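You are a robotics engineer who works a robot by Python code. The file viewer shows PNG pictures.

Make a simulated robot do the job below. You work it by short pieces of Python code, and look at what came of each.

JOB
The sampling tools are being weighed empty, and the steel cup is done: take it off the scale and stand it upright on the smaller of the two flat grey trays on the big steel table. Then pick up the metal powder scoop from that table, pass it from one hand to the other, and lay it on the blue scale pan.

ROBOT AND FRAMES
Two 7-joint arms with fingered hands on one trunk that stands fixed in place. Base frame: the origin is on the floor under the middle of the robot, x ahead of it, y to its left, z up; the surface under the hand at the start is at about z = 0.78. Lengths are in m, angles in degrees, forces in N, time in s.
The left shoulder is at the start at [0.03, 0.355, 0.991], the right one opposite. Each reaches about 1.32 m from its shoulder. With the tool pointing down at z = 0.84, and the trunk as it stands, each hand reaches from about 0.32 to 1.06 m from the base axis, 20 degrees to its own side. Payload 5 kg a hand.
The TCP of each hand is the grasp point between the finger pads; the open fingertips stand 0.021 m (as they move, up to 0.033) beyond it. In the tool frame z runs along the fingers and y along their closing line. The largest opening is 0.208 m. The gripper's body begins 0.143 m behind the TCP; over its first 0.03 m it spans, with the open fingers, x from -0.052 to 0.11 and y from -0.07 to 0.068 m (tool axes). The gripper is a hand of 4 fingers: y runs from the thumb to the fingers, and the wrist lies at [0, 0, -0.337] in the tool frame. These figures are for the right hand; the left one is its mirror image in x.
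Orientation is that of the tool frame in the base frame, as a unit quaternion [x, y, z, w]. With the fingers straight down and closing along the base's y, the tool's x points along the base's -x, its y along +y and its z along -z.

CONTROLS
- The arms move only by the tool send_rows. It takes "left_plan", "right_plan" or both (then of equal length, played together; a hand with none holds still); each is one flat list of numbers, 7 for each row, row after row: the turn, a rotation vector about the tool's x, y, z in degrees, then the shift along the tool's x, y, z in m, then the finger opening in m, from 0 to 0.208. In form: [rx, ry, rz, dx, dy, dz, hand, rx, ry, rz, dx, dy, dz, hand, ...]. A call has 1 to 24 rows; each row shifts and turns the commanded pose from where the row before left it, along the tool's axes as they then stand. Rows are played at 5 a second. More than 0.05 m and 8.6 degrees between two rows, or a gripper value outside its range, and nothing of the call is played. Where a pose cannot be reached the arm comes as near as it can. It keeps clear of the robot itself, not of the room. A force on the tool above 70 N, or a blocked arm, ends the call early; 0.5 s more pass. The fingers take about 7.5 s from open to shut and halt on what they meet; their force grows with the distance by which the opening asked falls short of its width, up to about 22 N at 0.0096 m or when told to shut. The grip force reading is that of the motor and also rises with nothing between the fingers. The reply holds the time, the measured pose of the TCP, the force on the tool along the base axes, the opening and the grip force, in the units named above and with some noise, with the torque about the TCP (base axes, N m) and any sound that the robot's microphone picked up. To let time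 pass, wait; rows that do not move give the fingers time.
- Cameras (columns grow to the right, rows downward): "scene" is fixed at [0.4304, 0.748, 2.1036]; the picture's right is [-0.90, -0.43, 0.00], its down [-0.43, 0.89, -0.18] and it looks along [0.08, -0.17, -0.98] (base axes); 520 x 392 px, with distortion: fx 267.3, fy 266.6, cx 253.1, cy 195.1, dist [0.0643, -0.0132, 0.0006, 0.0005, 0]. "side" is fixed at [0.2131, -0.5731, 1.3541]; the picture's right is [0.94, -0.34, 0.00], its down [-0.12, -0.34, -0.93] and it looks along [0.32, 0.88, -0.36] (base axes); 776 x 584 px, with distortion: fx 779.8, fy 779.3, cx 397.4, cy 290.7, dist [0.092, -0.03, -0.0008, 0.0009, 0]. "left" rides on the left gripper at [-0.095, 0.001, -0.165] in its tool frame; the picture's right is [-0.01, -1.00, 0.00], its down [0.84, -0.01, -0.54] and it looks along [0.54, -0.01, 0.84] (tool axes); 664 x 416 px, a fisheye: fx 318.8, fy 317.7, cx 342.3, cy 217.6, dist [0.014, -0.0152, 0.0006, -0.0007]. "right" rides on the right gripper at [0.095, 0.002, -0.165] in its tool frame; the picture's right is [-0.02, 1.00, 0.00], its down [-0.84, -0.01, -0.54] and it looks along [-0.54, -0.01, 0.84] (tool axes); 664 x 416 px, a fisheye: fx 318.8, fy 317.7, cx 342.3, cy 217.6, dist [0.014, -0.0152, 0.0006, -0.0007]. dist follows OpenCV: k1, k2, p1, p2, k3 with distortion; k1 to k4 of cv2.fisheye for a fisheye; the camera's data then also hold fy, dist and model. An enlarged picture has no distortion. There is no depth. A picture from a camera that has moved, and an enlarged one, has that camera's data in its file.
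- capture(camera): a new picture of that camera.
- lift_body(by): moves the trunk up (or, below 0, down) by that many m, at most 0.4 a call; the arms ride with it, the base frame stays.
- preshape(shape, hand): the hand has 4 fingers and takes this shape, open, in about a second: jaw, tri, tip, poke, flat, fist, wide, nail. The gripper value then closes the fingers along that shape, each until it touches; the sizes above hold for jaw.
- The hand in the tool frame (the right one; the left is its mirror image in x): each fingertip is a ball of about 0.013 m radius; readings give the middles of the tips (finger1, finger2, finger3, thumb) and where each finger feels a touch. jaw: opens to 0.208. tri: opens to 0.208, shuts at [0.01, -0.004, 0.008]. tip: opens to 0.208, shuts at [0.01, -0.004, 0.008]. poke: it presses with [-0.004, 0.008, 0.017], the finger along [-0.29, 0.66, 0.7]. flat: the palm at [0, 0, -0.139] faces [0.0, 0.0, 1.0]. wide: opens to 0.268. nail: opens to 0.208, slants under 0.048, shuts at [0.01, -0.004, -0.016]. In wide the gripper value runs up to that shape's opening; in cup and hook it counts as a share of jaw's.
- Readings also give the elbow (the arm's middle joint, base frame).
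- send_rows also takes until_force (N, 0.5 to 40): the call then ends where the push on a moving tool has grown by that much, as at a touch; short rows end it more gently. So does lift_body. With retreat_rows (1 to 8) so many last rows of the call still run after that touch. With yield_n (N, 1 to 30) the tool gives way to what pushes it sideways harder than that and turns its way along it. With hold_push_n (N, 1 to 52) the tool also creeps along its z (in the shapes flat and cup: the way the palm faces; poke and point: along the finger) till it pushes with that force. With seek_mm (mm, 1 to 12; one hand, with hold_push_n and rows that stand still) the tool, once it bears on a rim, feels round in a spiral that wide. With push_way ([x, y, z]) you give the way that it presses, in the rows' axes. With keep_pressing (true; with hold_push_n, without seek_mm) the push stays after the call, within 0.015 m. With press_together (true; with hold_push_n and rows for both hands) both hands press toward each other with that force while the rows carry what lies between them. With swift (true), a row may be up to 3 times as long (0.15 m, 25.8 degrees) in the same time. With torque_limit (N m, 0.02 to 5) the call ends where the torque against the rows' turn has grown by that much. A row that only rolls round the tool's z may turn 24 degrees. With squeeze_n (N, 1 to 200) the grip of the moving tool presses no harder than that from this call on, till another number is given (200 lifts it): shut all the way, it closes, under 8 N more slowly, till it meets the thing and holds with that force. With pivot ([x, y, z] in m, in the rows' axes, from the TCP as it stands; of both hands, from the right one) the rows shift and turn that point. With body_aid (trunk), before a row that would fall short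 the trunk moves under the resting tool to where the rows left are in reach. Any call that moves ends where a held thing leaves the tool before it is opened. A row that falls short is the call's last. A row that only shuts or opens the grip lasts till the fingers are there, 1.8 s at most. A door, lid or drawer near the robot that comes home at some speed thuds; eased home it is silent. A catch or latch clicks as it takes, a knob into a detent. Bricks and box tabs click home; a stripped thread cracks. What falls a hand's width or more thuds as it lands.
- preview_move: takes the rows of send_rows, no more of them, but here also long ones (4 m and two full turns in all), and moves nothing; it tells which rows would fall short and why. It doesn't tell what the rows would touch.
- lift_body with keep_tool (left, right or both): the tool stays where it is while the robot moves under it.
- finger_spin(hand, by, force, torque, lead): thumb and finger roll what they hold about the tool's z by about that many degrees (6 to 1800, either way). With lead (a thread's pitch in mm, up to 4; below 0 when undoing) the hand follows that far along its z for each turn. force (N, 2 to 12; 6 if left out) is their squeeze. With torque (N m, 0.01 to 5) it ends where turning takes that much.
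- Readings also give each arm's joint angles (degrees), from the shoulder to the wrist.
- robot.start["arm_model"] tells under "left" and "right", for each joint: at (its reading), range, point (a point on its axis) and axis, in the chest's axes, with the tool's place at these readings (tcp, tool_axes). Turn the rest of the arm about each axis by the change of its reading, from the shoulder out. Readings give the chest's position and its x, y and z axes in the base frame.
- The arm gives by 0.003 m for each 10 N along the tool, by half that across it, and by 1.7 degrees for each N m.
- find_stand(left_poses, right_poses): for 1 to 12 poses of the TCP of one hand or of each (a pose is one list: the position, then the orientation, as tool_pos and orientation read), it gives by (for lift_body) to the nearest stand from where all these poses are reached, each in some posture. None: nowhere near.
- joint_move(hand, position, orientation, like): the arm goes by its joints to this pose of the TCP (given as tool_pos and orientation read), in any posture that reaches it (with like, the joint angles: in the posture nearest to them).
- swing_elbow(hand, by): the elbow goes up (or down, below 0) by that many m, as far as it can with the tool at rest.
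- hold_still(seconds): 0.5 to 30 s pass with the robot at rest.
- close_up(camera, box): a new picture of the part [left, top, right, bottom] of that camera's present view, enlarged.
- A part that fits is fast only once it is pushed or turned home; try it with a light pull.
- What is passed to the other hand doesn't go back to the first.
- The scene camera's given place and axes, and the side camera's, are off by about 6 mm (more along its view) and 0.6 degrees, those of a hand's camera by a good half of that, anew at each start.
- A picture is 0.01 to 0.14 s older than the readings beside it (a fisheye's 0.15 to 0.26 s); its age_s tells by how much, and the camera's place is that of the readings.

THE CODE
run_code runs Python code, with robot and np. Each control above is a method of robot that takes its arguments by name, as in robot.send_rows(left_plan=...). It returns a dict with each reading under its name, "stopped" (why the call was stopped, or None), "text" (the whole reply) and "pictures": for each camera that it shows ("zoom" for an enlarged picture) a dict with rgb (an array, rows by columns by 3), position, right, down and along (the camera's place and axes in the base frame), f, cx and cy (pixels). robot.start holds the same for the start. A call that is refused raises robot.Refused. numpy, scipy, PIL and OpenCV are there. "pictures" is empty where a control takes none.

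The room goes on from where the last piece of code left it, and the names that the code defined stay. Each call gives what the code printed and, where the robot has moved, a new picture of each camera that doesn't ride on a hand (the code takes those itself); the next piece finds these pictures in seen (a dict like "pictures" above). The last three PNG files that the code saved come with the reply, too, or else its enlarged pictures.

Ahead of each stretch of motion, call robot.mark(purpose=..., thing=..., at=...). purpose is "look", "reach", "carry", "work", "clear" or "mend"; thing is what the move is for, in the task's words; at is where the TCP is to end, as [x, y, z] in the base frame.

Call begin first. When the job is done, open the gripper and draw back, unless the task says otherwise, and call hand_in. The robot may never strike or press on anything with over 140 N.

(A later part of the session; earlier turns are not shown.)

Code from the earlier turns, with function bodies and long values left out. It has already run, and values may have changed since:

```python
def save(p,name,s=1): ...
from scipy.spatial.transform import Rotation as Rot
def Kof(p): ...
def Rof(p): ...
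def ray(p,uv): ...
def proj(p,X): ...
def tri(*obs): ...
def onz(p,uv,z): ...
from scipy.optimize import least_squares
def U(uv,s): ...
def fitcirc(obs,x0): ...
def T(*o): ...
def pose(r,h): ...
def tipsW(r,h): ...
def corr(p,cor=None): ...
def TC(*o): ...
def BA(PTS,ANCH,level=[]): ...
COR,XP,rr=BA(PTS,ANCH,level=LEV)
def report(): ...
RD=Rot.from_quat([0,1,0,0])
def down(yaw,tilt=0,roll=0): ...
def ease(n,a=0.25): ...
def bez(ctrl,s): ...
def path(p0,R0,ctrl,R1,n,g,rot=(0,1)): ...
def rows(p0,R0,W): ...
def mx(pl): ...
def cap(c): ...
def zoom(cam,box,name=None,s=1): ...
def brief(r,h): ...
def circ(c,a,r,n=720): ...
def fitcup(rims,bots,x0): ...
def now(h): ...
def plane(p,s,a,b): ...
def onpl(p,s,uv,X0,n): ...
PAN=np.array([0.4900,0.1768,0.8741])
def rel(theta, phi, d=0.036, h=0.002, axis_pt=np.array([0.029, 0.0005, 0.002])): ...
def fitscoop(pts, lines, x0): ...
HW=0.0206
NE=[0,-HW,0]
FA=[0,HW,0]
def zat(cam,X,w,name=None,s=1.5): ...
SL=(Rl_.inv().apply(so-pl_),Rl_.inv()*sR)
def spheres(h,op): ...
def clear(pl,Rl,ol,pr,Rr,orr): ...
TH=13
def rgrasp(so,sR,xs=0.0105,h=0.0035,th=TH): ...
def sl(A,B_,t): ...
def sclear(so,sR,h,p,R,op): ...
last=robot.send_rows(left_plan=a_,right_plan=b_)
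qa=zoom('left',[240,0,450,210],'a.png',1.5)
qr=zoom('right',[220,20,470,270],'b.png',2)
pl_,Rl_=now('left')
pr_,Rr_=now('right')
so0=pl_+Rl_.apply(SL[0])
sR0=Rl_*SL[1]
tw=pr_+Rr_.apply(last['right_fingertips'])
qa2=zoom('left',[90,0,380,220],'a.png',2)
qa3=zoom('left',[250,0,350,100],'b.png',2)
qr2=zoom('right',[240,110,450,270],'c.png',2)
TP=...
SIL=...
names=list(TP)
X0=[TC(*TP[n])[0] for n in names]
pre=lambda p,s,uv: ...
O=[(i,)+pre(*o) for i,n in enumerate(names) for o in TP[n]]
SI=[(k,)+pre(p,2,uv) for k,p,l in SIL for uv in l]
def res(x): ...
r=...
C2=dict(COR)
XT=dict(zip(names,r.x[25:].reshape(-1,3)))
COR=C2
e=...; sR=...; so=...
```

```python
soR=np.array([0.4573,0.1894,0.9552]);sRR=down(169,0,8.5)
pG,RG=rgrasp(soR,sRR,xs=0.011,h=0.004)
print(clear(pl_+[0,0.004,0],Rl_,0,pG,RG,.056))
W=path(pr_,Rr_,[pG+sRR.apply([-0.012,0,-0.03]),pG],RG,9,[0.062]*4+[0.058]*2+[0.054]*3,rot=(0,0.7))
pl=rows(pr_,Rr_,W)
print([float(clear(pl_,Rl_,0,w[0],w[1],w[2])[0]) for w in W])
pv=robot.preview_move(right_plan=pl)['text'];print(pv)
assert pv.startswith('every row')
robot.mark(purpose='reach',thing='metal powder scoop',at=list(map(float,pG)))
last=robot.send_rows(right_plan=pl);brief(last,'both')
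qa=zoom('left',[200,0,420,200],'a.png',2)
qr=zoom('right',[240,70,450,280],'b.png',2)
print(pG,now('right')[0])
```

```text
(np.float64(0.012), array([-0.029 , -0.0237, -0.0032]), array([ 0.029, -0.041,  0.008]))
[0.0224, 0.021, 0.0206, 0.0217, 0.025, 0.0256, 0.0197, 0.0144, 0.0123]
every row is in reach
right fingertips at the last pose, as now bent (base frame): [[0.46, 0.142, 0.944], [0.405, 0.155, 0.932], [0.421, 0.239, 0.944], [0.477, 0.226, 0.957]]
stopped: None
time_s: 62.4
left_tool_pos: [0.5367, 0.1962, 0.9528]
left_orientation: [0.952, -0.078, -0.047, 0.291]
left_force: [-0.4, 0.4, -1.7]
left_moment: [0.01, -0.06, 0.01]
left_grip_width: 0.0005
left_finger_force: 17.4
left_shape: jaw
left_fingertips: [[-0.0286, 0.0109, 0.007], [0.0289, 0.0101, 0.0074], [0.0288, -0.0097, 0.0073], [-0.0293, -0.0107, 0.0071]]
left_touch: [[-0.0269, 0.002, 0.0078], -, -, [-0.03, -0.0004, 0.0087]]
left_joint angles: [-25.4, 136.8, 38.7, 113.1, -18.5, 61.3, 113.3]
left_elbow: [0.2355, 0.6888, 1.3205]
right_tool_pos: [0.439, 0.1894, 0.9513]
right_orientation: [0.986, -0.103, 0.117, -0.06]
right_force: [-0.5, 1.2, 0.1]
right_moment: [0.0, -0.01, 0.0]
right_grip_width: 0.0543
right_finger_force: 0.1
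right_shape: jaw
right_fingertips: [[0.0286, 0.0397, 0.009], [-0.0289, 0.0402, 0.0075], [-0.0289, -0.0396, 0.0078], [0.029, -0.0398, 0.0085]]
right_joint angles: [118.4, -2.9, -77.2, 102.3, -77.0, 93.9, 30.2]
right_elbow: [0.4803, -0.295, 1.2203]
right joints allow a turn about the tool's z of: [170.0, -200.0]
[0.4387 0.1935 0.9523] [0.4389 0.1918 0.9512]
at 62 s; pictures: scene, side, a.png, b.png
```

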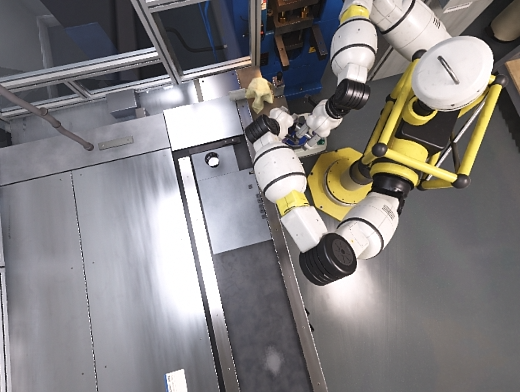

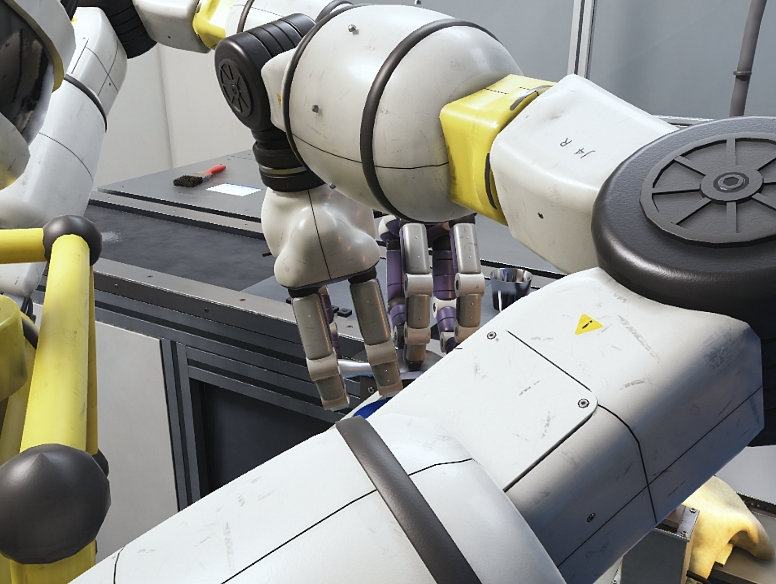

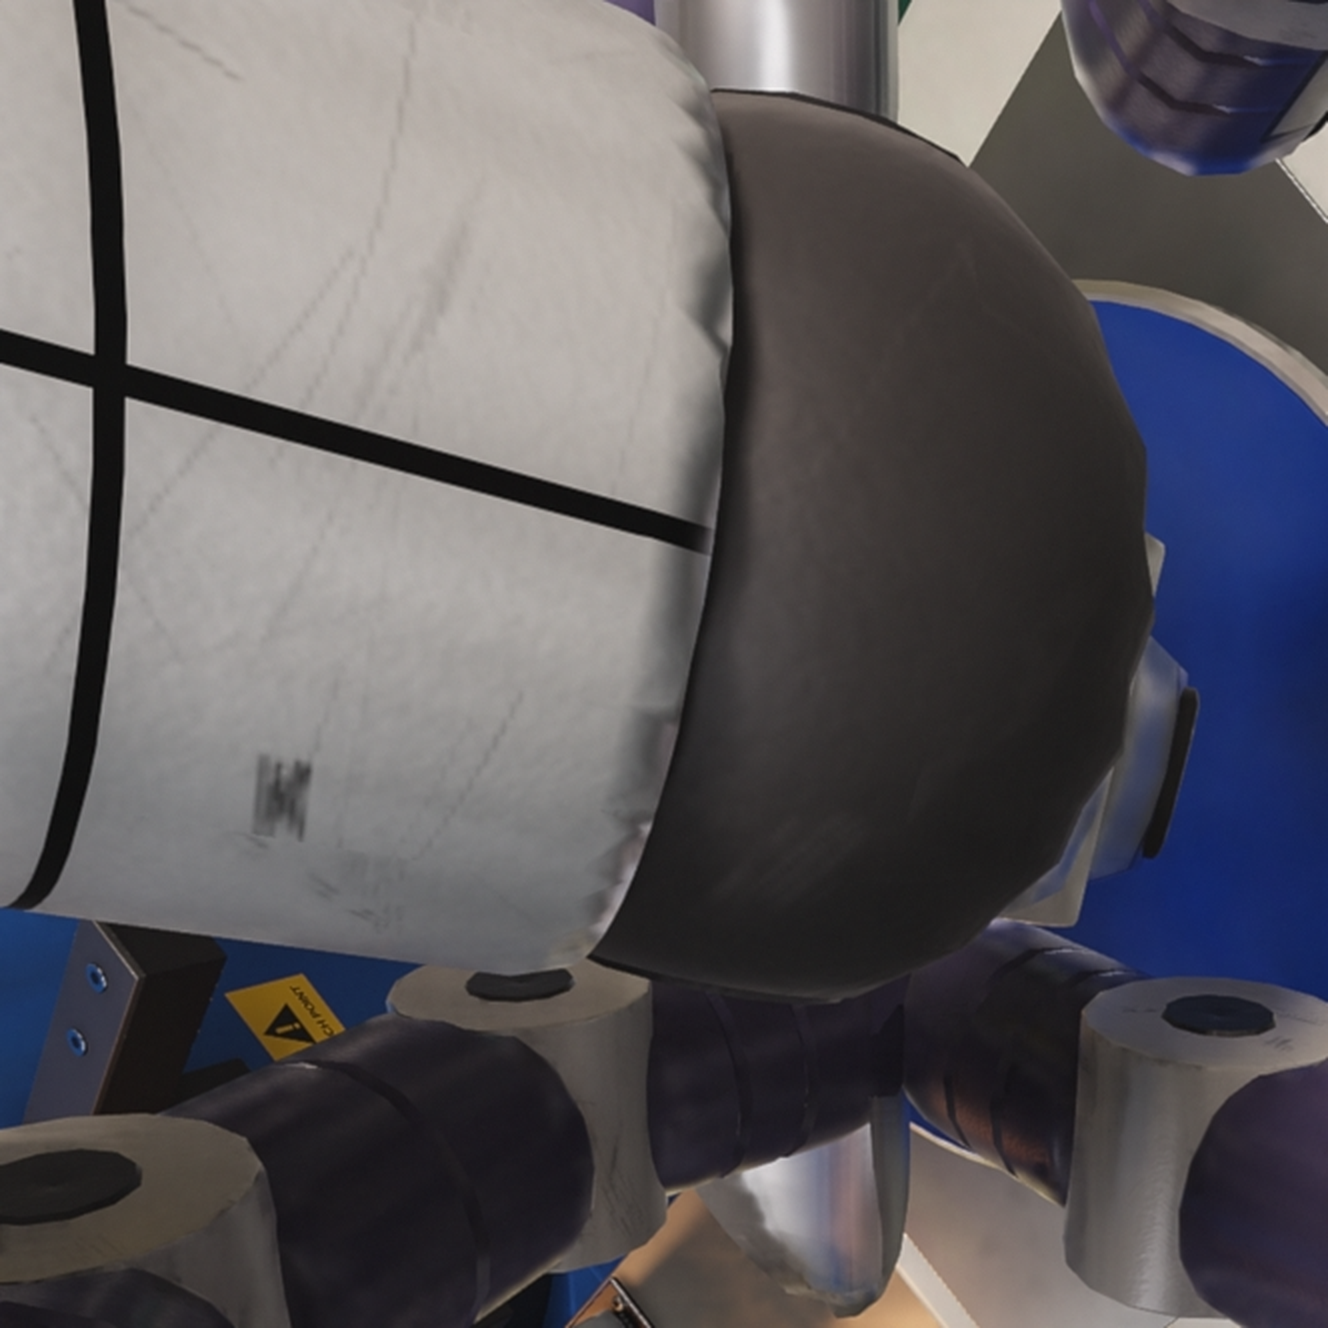

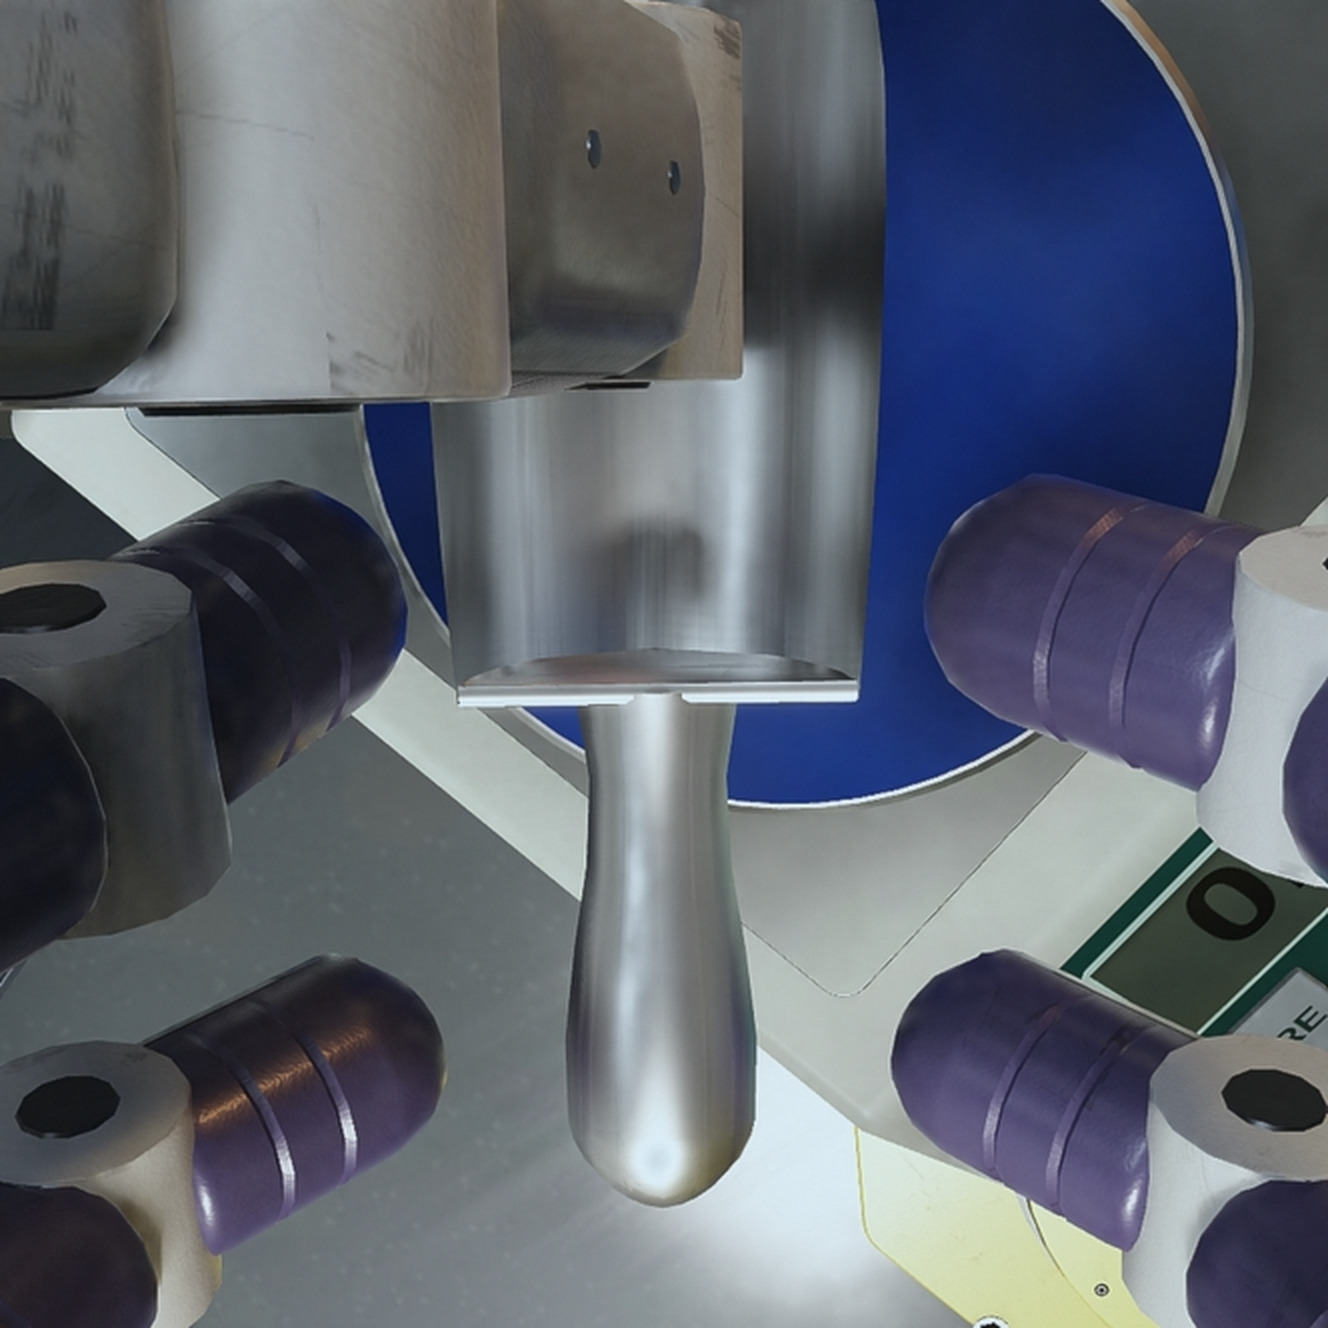

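```python
def inright(q,ne,fa,lines):
    p,R=now('right')
    s_o,s_R,e=fitscoop([(q,2,ne,NE,1),(q,2,fa,FA,1)],[(q,2,uv,M,0,1) for uv,M in lines],np.r_[p+R.apply([0.018,0,0.007]),(R*Rot.from_euler('y',-TH,degrees=True)).as_rotvec()])
    print(e,R.inv().apply(s_o-p),(R.inv()*s_R).as_euler('ZYX',degrees=True));print('tips in scoop',s_R.inv().apply(p+R.apply(last['right_fingertips'])-s_o));return s_o,s_R
inright(qr,(458,707),(858,701),[((431,410),NE),((885,130),FA),((877,410),FA)]);
p,R=now('right');print(sRR.inv().apply(p+R.apply(last['right_fingertips'])-soR))
qb=zoom('side',[300,320,450,432],'a.png',1.5)
```

```text
[ 0.   0.   0.   0.1 -0.  -0.  -0.   0.2 -0.3] [ 0.0202 -0.0008  0.0022] [-0.6594  2.0524 -0.6157]
tips in scoop [[ 0.0077  0.0406  0.0075]
 [-0.0497  0.0404  0.0039]
 [-0.0488 -0.0394  0.0034]
 [ 0.009  -0.0389  0.0062]]
[[ 0.0113  0.0415  0.0059]
 [-0.0451  0.042   0.0172]
 [-0.0449 -0.0378  0.018 ]
 [ 0.0117 -0.038   0.0059]]
at 62 s; pictures: a.png
```

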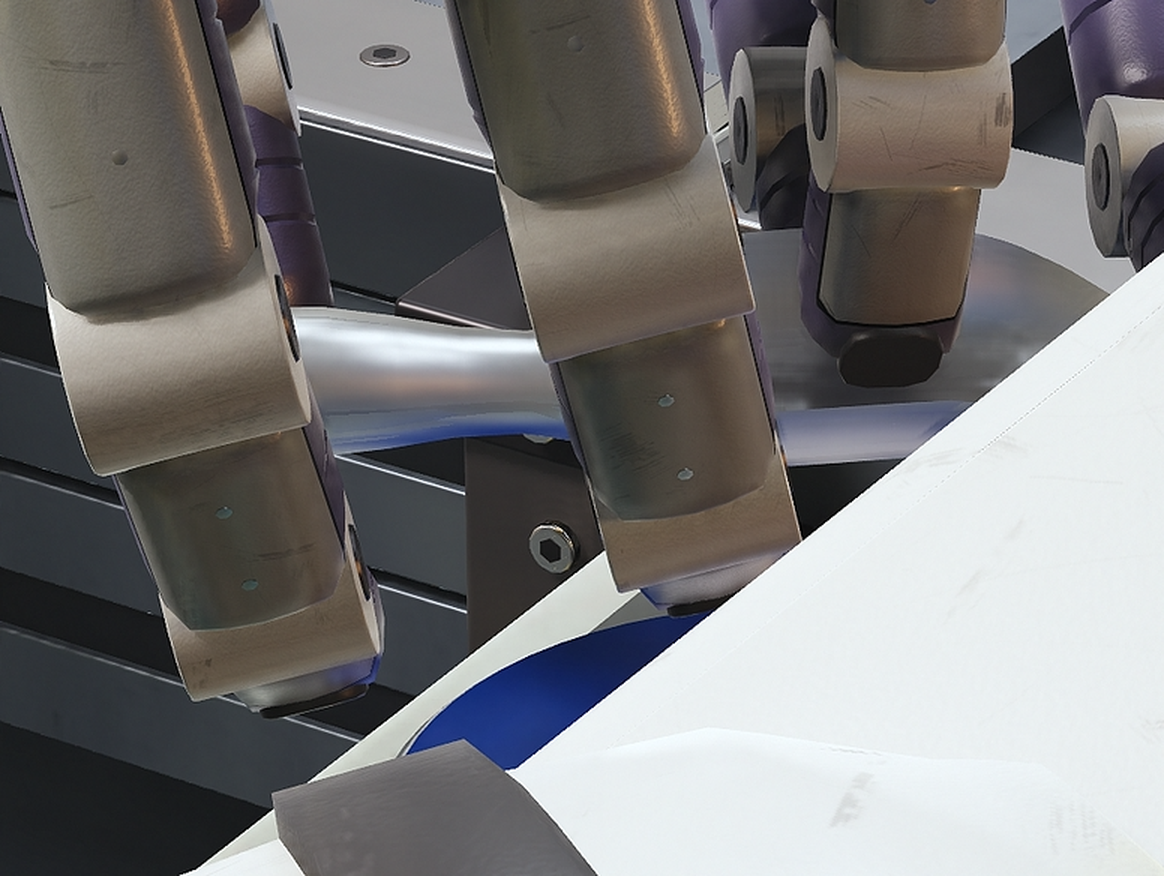

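```python
pl=[0,0,0,0,-0.001,-0.0008,0.047]+[0,0,0,0,0,0,0.0]
last=robot.send_rows(right_plan=pl,squeeze_n=8);brief(last,'both')
qr=zoom('right',[240,70,450,280],'b.png',2)
qb=zoom('side',[300,320,450,432],'a.png',1.5)
```

```text
stopped: None
time_s: 65.1
left_tool_pos: [0.5371, 0.1951, 0.9526]
left_orientation: [0.952, -0.078, -0.048, 0.292]
left_force: [-0.1, -0.7, -1.2]
left_moment: [0.07, 0.03, 0.01]
left_grip_width: 0.0004
left_finger_force: 19.1
left_shape: jaw
left_fingertips: [[-0.0286, 0.0109, 0.007], [0.0289, 0.0101, 0.0074], [0.0288, -0.0097, 0.0073], [-0.0305, -0.0109, 0.0085]]
left_touch: [[-0.0299, 0.0022, 0.0067], -, -, [-0.0286, -0.001, 0.0095]]
left_joint angles: [-25.4, 136.8, 38.7, 113.1, -18.4, 61.4, 113.3]
left_elbow: [0.2355, 0.6888, 1.3205]
right_tool_pos: [0.4399, 0.1895, 0.9523]
right_orientation: [0.986, -0.103, 0.118, -0.06]
right_force: [-0.1, 0.8, -0.6]
right_moment: [-0.03, -0.04, 0.01]
right_grip_width: 0.0298
right_finger_force: 6.0
right_shape: jaw
right_fingertips: [[0.0288, 0.0323, 0.008], [-0.0287, 0.0158, 0.0065], [-0.0299, -0.0154, 0.0077], [0.0298, -0.0324, 0.0074]]
right_touch: [[0.0313, 0.023, 0.0046], [-0.0272, 0.0073, 0.0014], [-0.0275, -0.0064, 0.0014], [0.0312, -0.0209, 0.0064]]
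right_joint angles: [118.5, -2.8, -77.1, 102.3, -77.0, 93.9, 30.2]
right_elbow: [0.4833, -0.2949, 1.2218]
right joints allow a turn about the tool's z of: [170.0, -200.0]
at 65 s; pictures: scene, side, b.png, a.png
```

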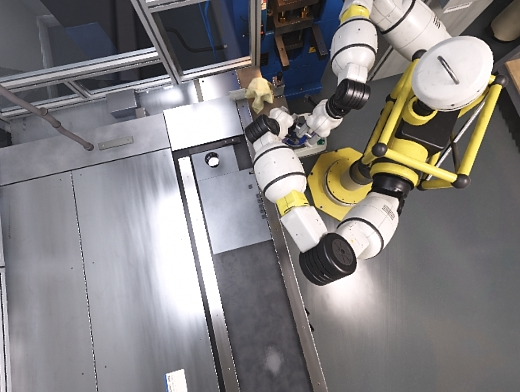

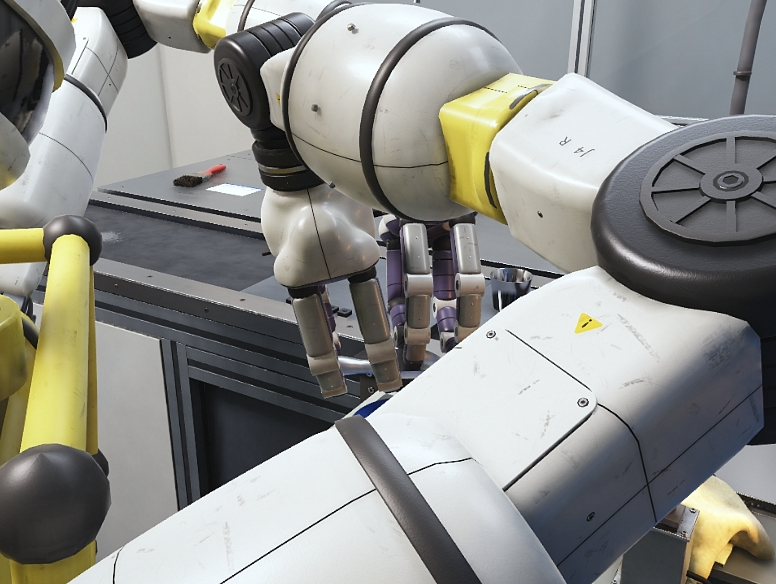

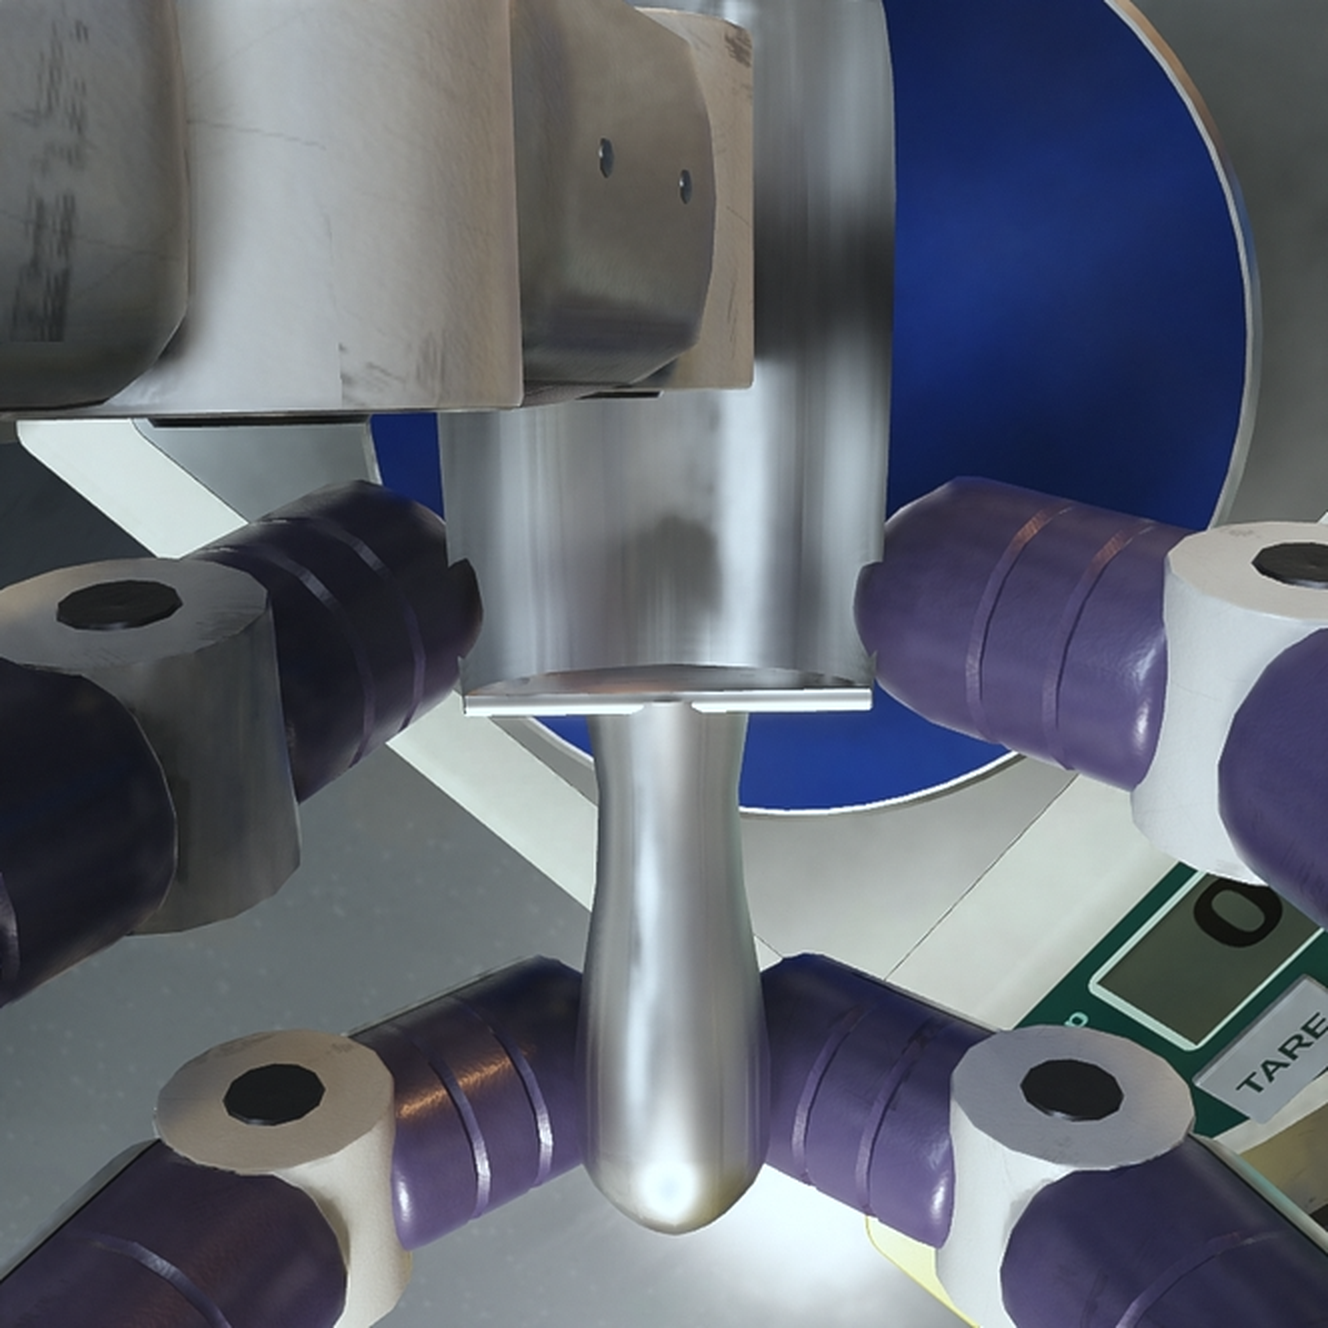

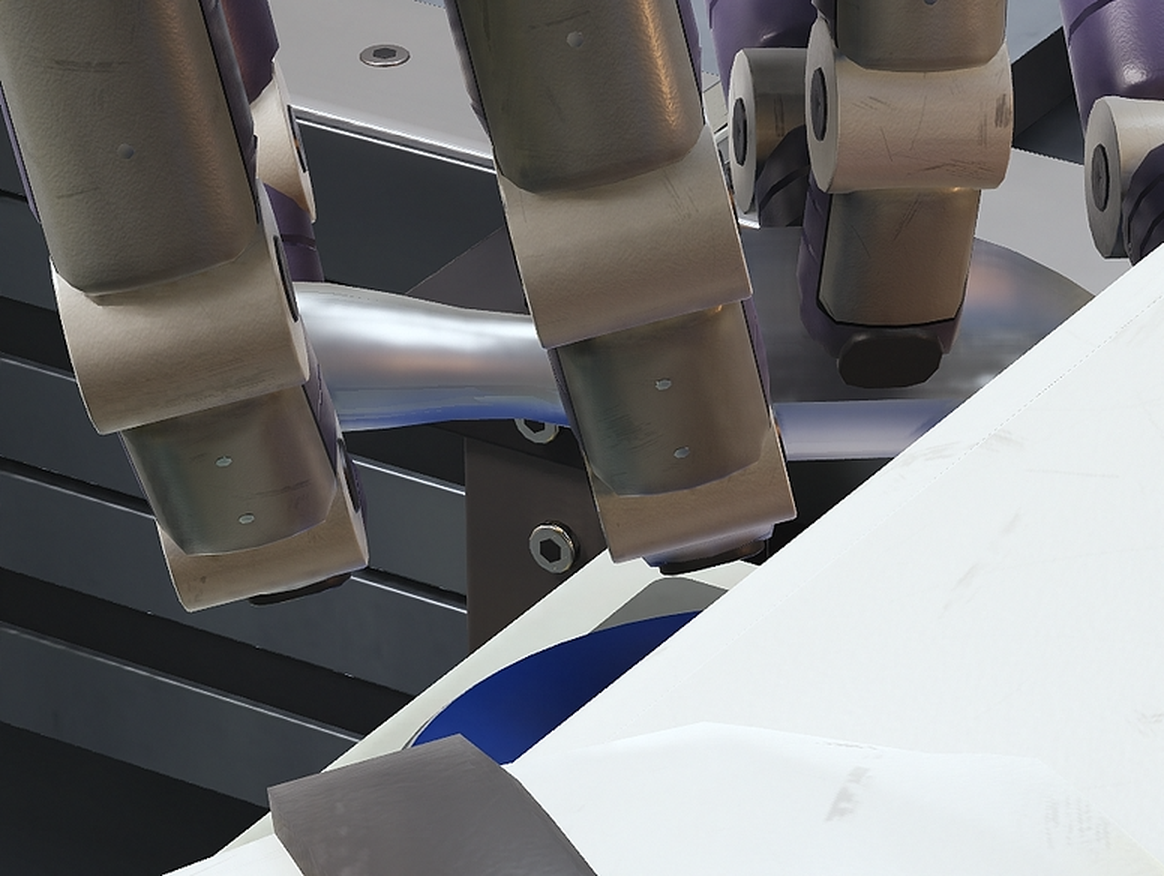

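```python
pL,RL=pose(last,'left')
LEND=pL+RL.apply([0.09,0.0,-0.13])
robot.mark(purpose='clear',thing='metal powder scoop',at=list(map(float,LEND)))
pl=[0,0,0,0,0,0,0.013]+[0,0,0,0.001,0.001,-0.002,0.020]
last=robot.send_rows(left_plan=pl);brief(last,'both')
qr=zoom('right',[240,70,450,280],'b.png',2)
qb=zoom('side',[300,320,450,432],'a.png',1.5)
```

```text
stopped: None
time_s: 66.6
left_tool_pos: [0.54, 0.1958, 0.9567]
left_orientation: [0.952, -0.078, -0.048, 0.292]
left_force: [0.8, -0.3, 0.5]
left_moment: [-0.03, -0.03, 0.02]
left_grip_width: 0.0206
left_finger_force: 0.0
left_shape: jaw
left_fingertips: [[-0.029, 0.0215, 0.0092], [0.0288, 0.022, 0.0076], [0.0285, -0.0219, 0.0083], [-0.0299, -0.0221, 0.009]]
left_joint angles: [-25.5, 136.9, 38.9, 112.7, -18.2, 61.7, 113.3]
left_elbow: [0.2388, 0.6869, 1.3214]
right_tool_pos: [0.4398, 0.1895, 0.952]
right_orientation: [0.986, -0.103, 0.117, -0.06]
right_force: [-0.5, 0.8, -0.4]
right_moment: [0.03, 0.0, -0.02]
right_grip_width: 0.0299
right_finger_force: 8.5
right_shape: jaw
right_fingertips: [[0.0288, 0.0323, 0.008], [-0.0291, 0.0122, 0.0059], [-0.0284, -0.0111, 0.006], [0.0292, -0.0304, 0.0072]]
right_touch: [[0.031, 0.0219, 0.0057], -, -, [0.0315, -0.0208, 0.0067]]
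right_joint angles: [118.5, -2.8, -77.1, 102.3, -77.0, 93.9, 30.2]
right_elbow: [0.4833, -0.2949, 1.2218]
left joints allow a turn about the tool's z of: [310.0, -70.0]
at 67 s; pictures: scene, side, b.png, a.png
```

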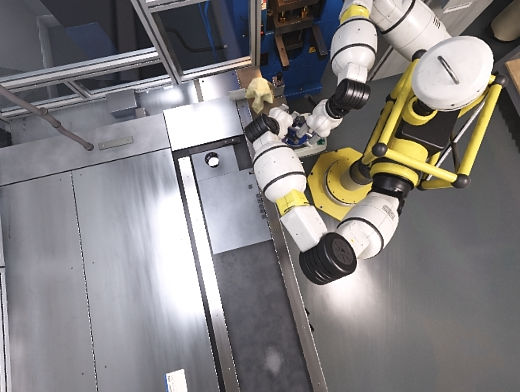

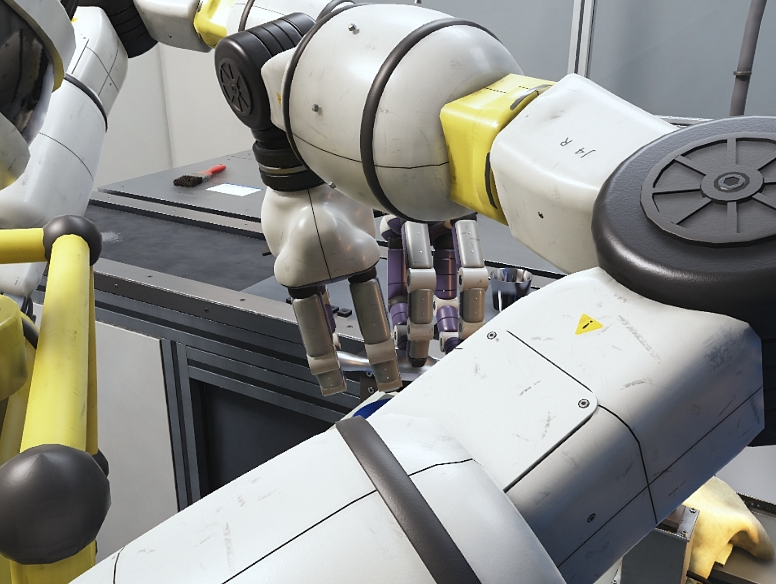

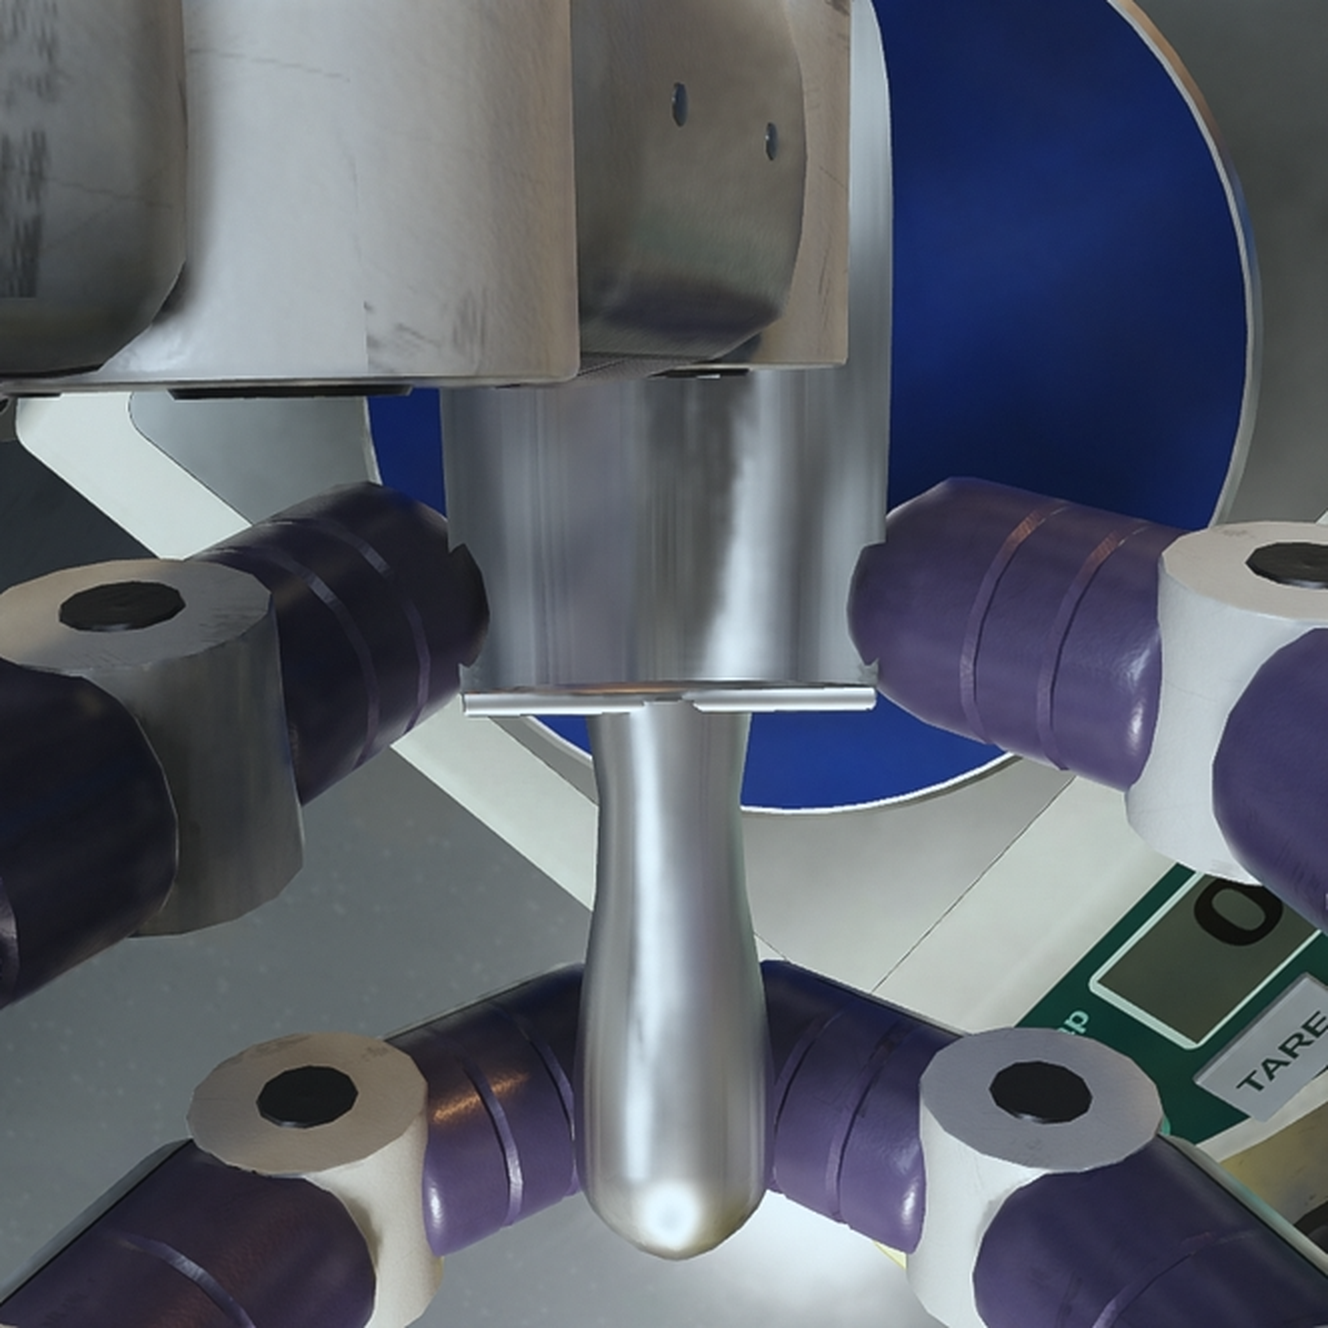

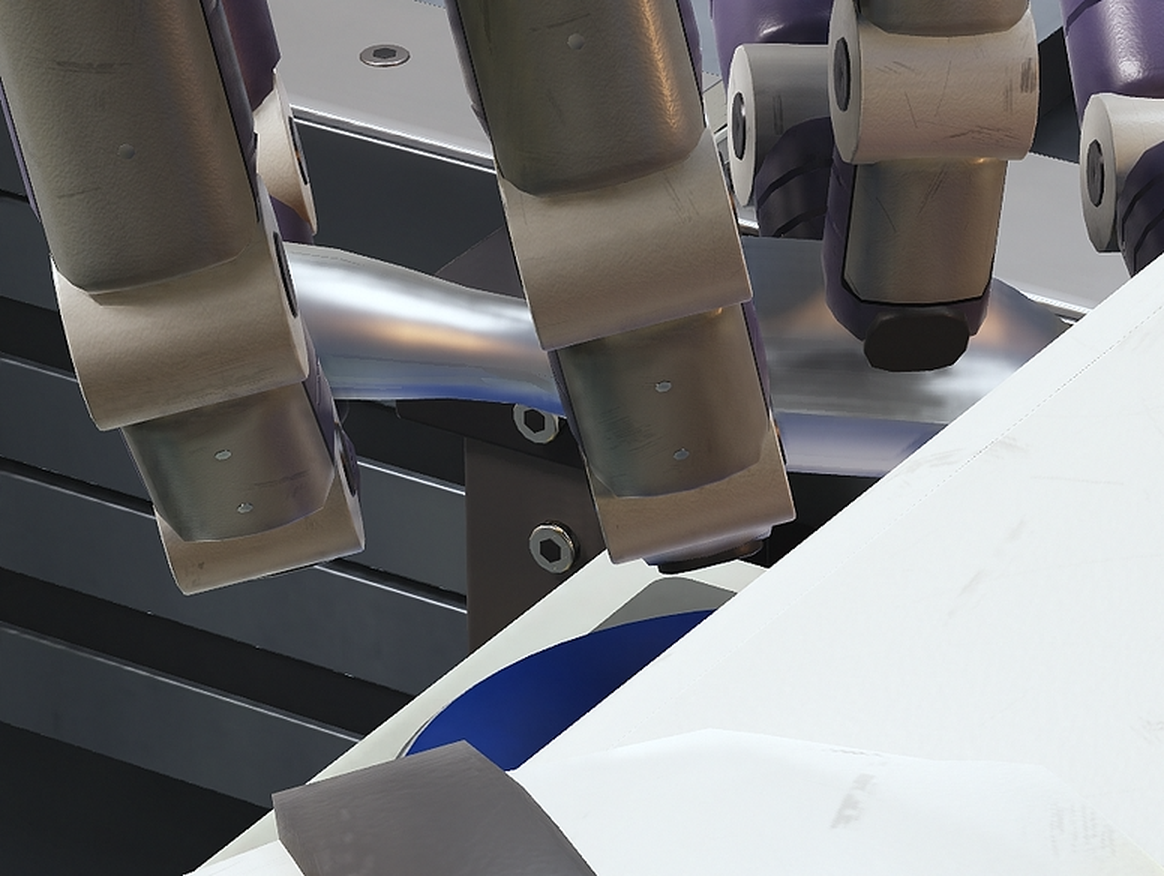

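```python
pr_,Rr_=now('right')
so,sR,e=fitscoop([(qr,2,(463,716),NE,1),(qr,2,(875,709),FA,1)],[(qr,2,(442,400),NE,0,1),(qr,2,(892,150),FA,0,1),(qr,2,(888,400),FA,0,1)],np.r_[soR,(sRR*Rot.from_euler('y',-8,degrees=True)).as_rotvec()])
print(e,so,Rr_.inv().apply(so-pr_),(Rr_.inv()*sR).as_euler('ZYX',degrees=True))
# pitch from the side view: change of the handle's top line and of the near rim line
nv=sRR.apply([0,1,0])
for nm,pts in (('before',[(330,308),(520,330)]),('now',[(330,249),(520,298)])):
    X=[sRR.inv().apply(onpl(qb,1.5,uv,soR,nv)-soR) for uv in pts];d=X[1]-X[0];print(nm,X,np.degrees(np.arctan2(d[2],d[0])))
for nm,pts in (('before',[(790,464),(895,461)]),('now',[(790,472),(872,477)])):
    X=[sRR.inv().apply(onpl(qb,1.5,uv,soR+0.02*nv,nv)-soR) for uv in pts];d=X[1]-X[0];print(nm,X,np.degrees(np.arctan2(d[2],d[0])))
pp=[(1247,340),(830,806),(373,400),(1110,3),(1000,754),(1210,520)]
for z in (0.872,0.874,0.876,0.878):
    X=np.array([onz(corr(qr),U(uv,2),z) for uv in pp]);f=least_squares(lambda c:np.linalg.norm(X[:,:2]-c[:2],axis=1)-c[2],[.487,.177,.06]);print(z,f.x)
X=np.array([onz(corr(qr),U(uv,2),0.872) for uv in [(830,814),(1261,340),(363,410)]]);print(X)
print(pr_,pr_+Rr_.apply(last['right_fingertips']))
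```

```text
[ 0.   0.   0.   0.1 -0.  -0.  -0.   0.1 -0.2] [0.4588 0.1885 0.9601] [ 0.0216  0.0002 -0.0029] [-0.6597 -7.9814 -0.5259]
before [array([-0.0335,  0.    , -0.0043]), array([-0.0057,  0.    ,  0.0016])] 12.059923871703424
now [array([-0.0334,  0.    , -0.0146]), array([-0.0058,  0.    , -0.004 ])] 20.92576646856843
before [array([0.0316, 0.02  , 0.0142]), array([0.0471, 0.02  , 0.0149])] 2.5300163746145623
now [array([0.0317, 0.02  , 0.0156]), array([0.0438, 0.02  , 0.0175])] 8.701948197146127
0.872 [0.485  0.1778 0.0609]
0.874 [0.485  0.1777 0.0605]
0.876 [0.4851 0.1775 0.06  ]
0.878 [0.4851 0.1774 0.0595]
[[0.4228 0.1833 0.872 ]
 [0.4781 0.1155 0.872 ]
 [0.4937 0.2397 0.872 ]]
[0.4389 0.1937 0.9526] [[0.4621 0.1568 0.9465]
 [0.4103 0.1888 0.9389]
 [0.4155 0.2113 0.9423]
 [0.4743 0.2175 0.9564]]
at 67 s; pictures: none, as the robot has not moved
```

```python
PANR=np.array([0.4853,0.1777,0.8738])
RP=down(169,15.5,0);hd=-down(169).apply([1,0,0])
pP=PANR+0.079*hd-RP.apply([-0.029,0,0.006]);pP[2]=PANR[2]+0.0196-RP.apply([0.029,0,0.0076])[2]
print(pP,pP+RP.apply(last['right_fingertips'])-PANR)
pL,RL=pose(last,'left')
LEND=pL+RL.apply([0.10,0.0,-0.13])
n=13
WL=path(pL,RL,[pL+RL.apply([0.006,0.002,-0.055]),LEND],RL,n,[0.0206]*4+[0.07]*9)
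WR=[(pr_,Rr_,0.0)]*3+path(pr_,Rr_,[pP+[0,0,0.025],pP+[0,0,0.006]],RP,n-3,0.0,rot=(0,0.85))
a_,b_=rows(pL,RL,WL),rows(pr_,Rr_,WR);print(mx(a_),mx(b_),LEND)
print([float(clear(l[0],l[1],.02 if i<5 else .05,r[0],r[1],.036)[0]) for i,(l,r) in enumerate(zip(WL,WR))])
pv=robot.preview_move(left_plan=a_,right_plan=b_)['text'];print(pv)
assert pv.startswith('every row')
robot.mark(purpose='carry',thing='metal powder scoop',at=list(map(float,pP)))
last=robot.send_rows(left_plan=a_,right_plan=b_);brief(last,'both')
qr=zoom('right',[210,20,490,300],'b.png',2)
qb=zoom('side',[290,340,470,475],'a.png',1.5)
qs=zoom('scene',[255,95,350,166],'c.png',2.5)
print(now('right')[0])
```

```text
[0.4336 0.1877 0.893 ] [[-0.0285 -0.0274  0.0192]
 [-0.08    0.0031  0.0057]
 [-0.0749  0.0259  0.0058]
 [-0.0164  0.0342  0.02  ]]
(13, np.float64(0.0), np.float64(0.0158)) (13, np.float64(1.26), np.float64(0.0066)) [0.6561 0.2495 1.0593]
[0.0152, 0.0169, 0.024, 0.0305, 0.0395, 0.0388, 0.0491, 0.0597, 0.069, 0.0809, 0.0937, 0.1039, 0.1077]
every row is in reach
left fingertips at the last pose, as now bent (base frame): [[0.622, 0.232, 1.065], [0.679, 0.222, 1.063], [0.684, 0.258, 1.038], [0.626, 0.269, 1.041]]
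right fingertips at the last pose, as now bent (base frame): [[0.457, 0.148, 0.899], [0.406, 0.178, 0.886], [0.41, 0.201, 0.886], [0.469, 0.21, 0.899]]
stopped: None
time_s: 69.7
left_tool_pos: [0.6533, 0.2496, 1.0575]
left_orientation: [0.952, -0.077, -0.048, 0.292]
left_force: [-0.6, -0.5, 1.5]
left_moment: [0.05, -0.04, 0.04]
left_grip_width: 0.0711
left_finger_force: 0.1
left_shape: jaw
left_fingertips: [[-0.0293, 0.048, 0.0075], [0.0292, 0.0477, 0.0079], [0.0284, -0.0485, 0.0082], [-0.0303, -0.0478, 0.0076]]
left_joint angles: [-34.4, 139.3, 49.0, 87.8, -19.8, 80.7, 111.5]
left_elbow: [0.2884, 0.6665, 1.3025]
right_tool_pos: [0.4344, 0.1858, 0.9007]
right_orientation: [0.986, -0.095, 0.135, 0.012]
right_force: [-0.5, 0.3, -0.4]
right_moment: [0.01, -0.07, 0.01]
right_grip_width: 0.0299
right_finger_force: 7.9
right_shape: jaw
right_fingertips: [[0.0288, 0.0323, 0.008], [-0.0291, 0.0122, 0.0059], [-0.0284, -0.0111, 0.006], [0.0305, -0.0308, 0.0079]]
right_touch: [[0.0312, 0.0205, 0.0047], -, -, [0.0313, -0.0213, 0.0048]]
right_joint angles: [118.5, -7.5, -82.1, 101.1, -77.2, 96.7, 30.6]
right_elbow: [0.4787, -0.2516, 1.2149]
left joints allow a turn about the tool's z of: [300.0, -70.0]
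right joints allow a turn about the tool's z of: [160.0, -200.0]
[0.4342 0.189  0.8993]
at 70 s; pictures: scene, side, b.png, a.png, c.png
```

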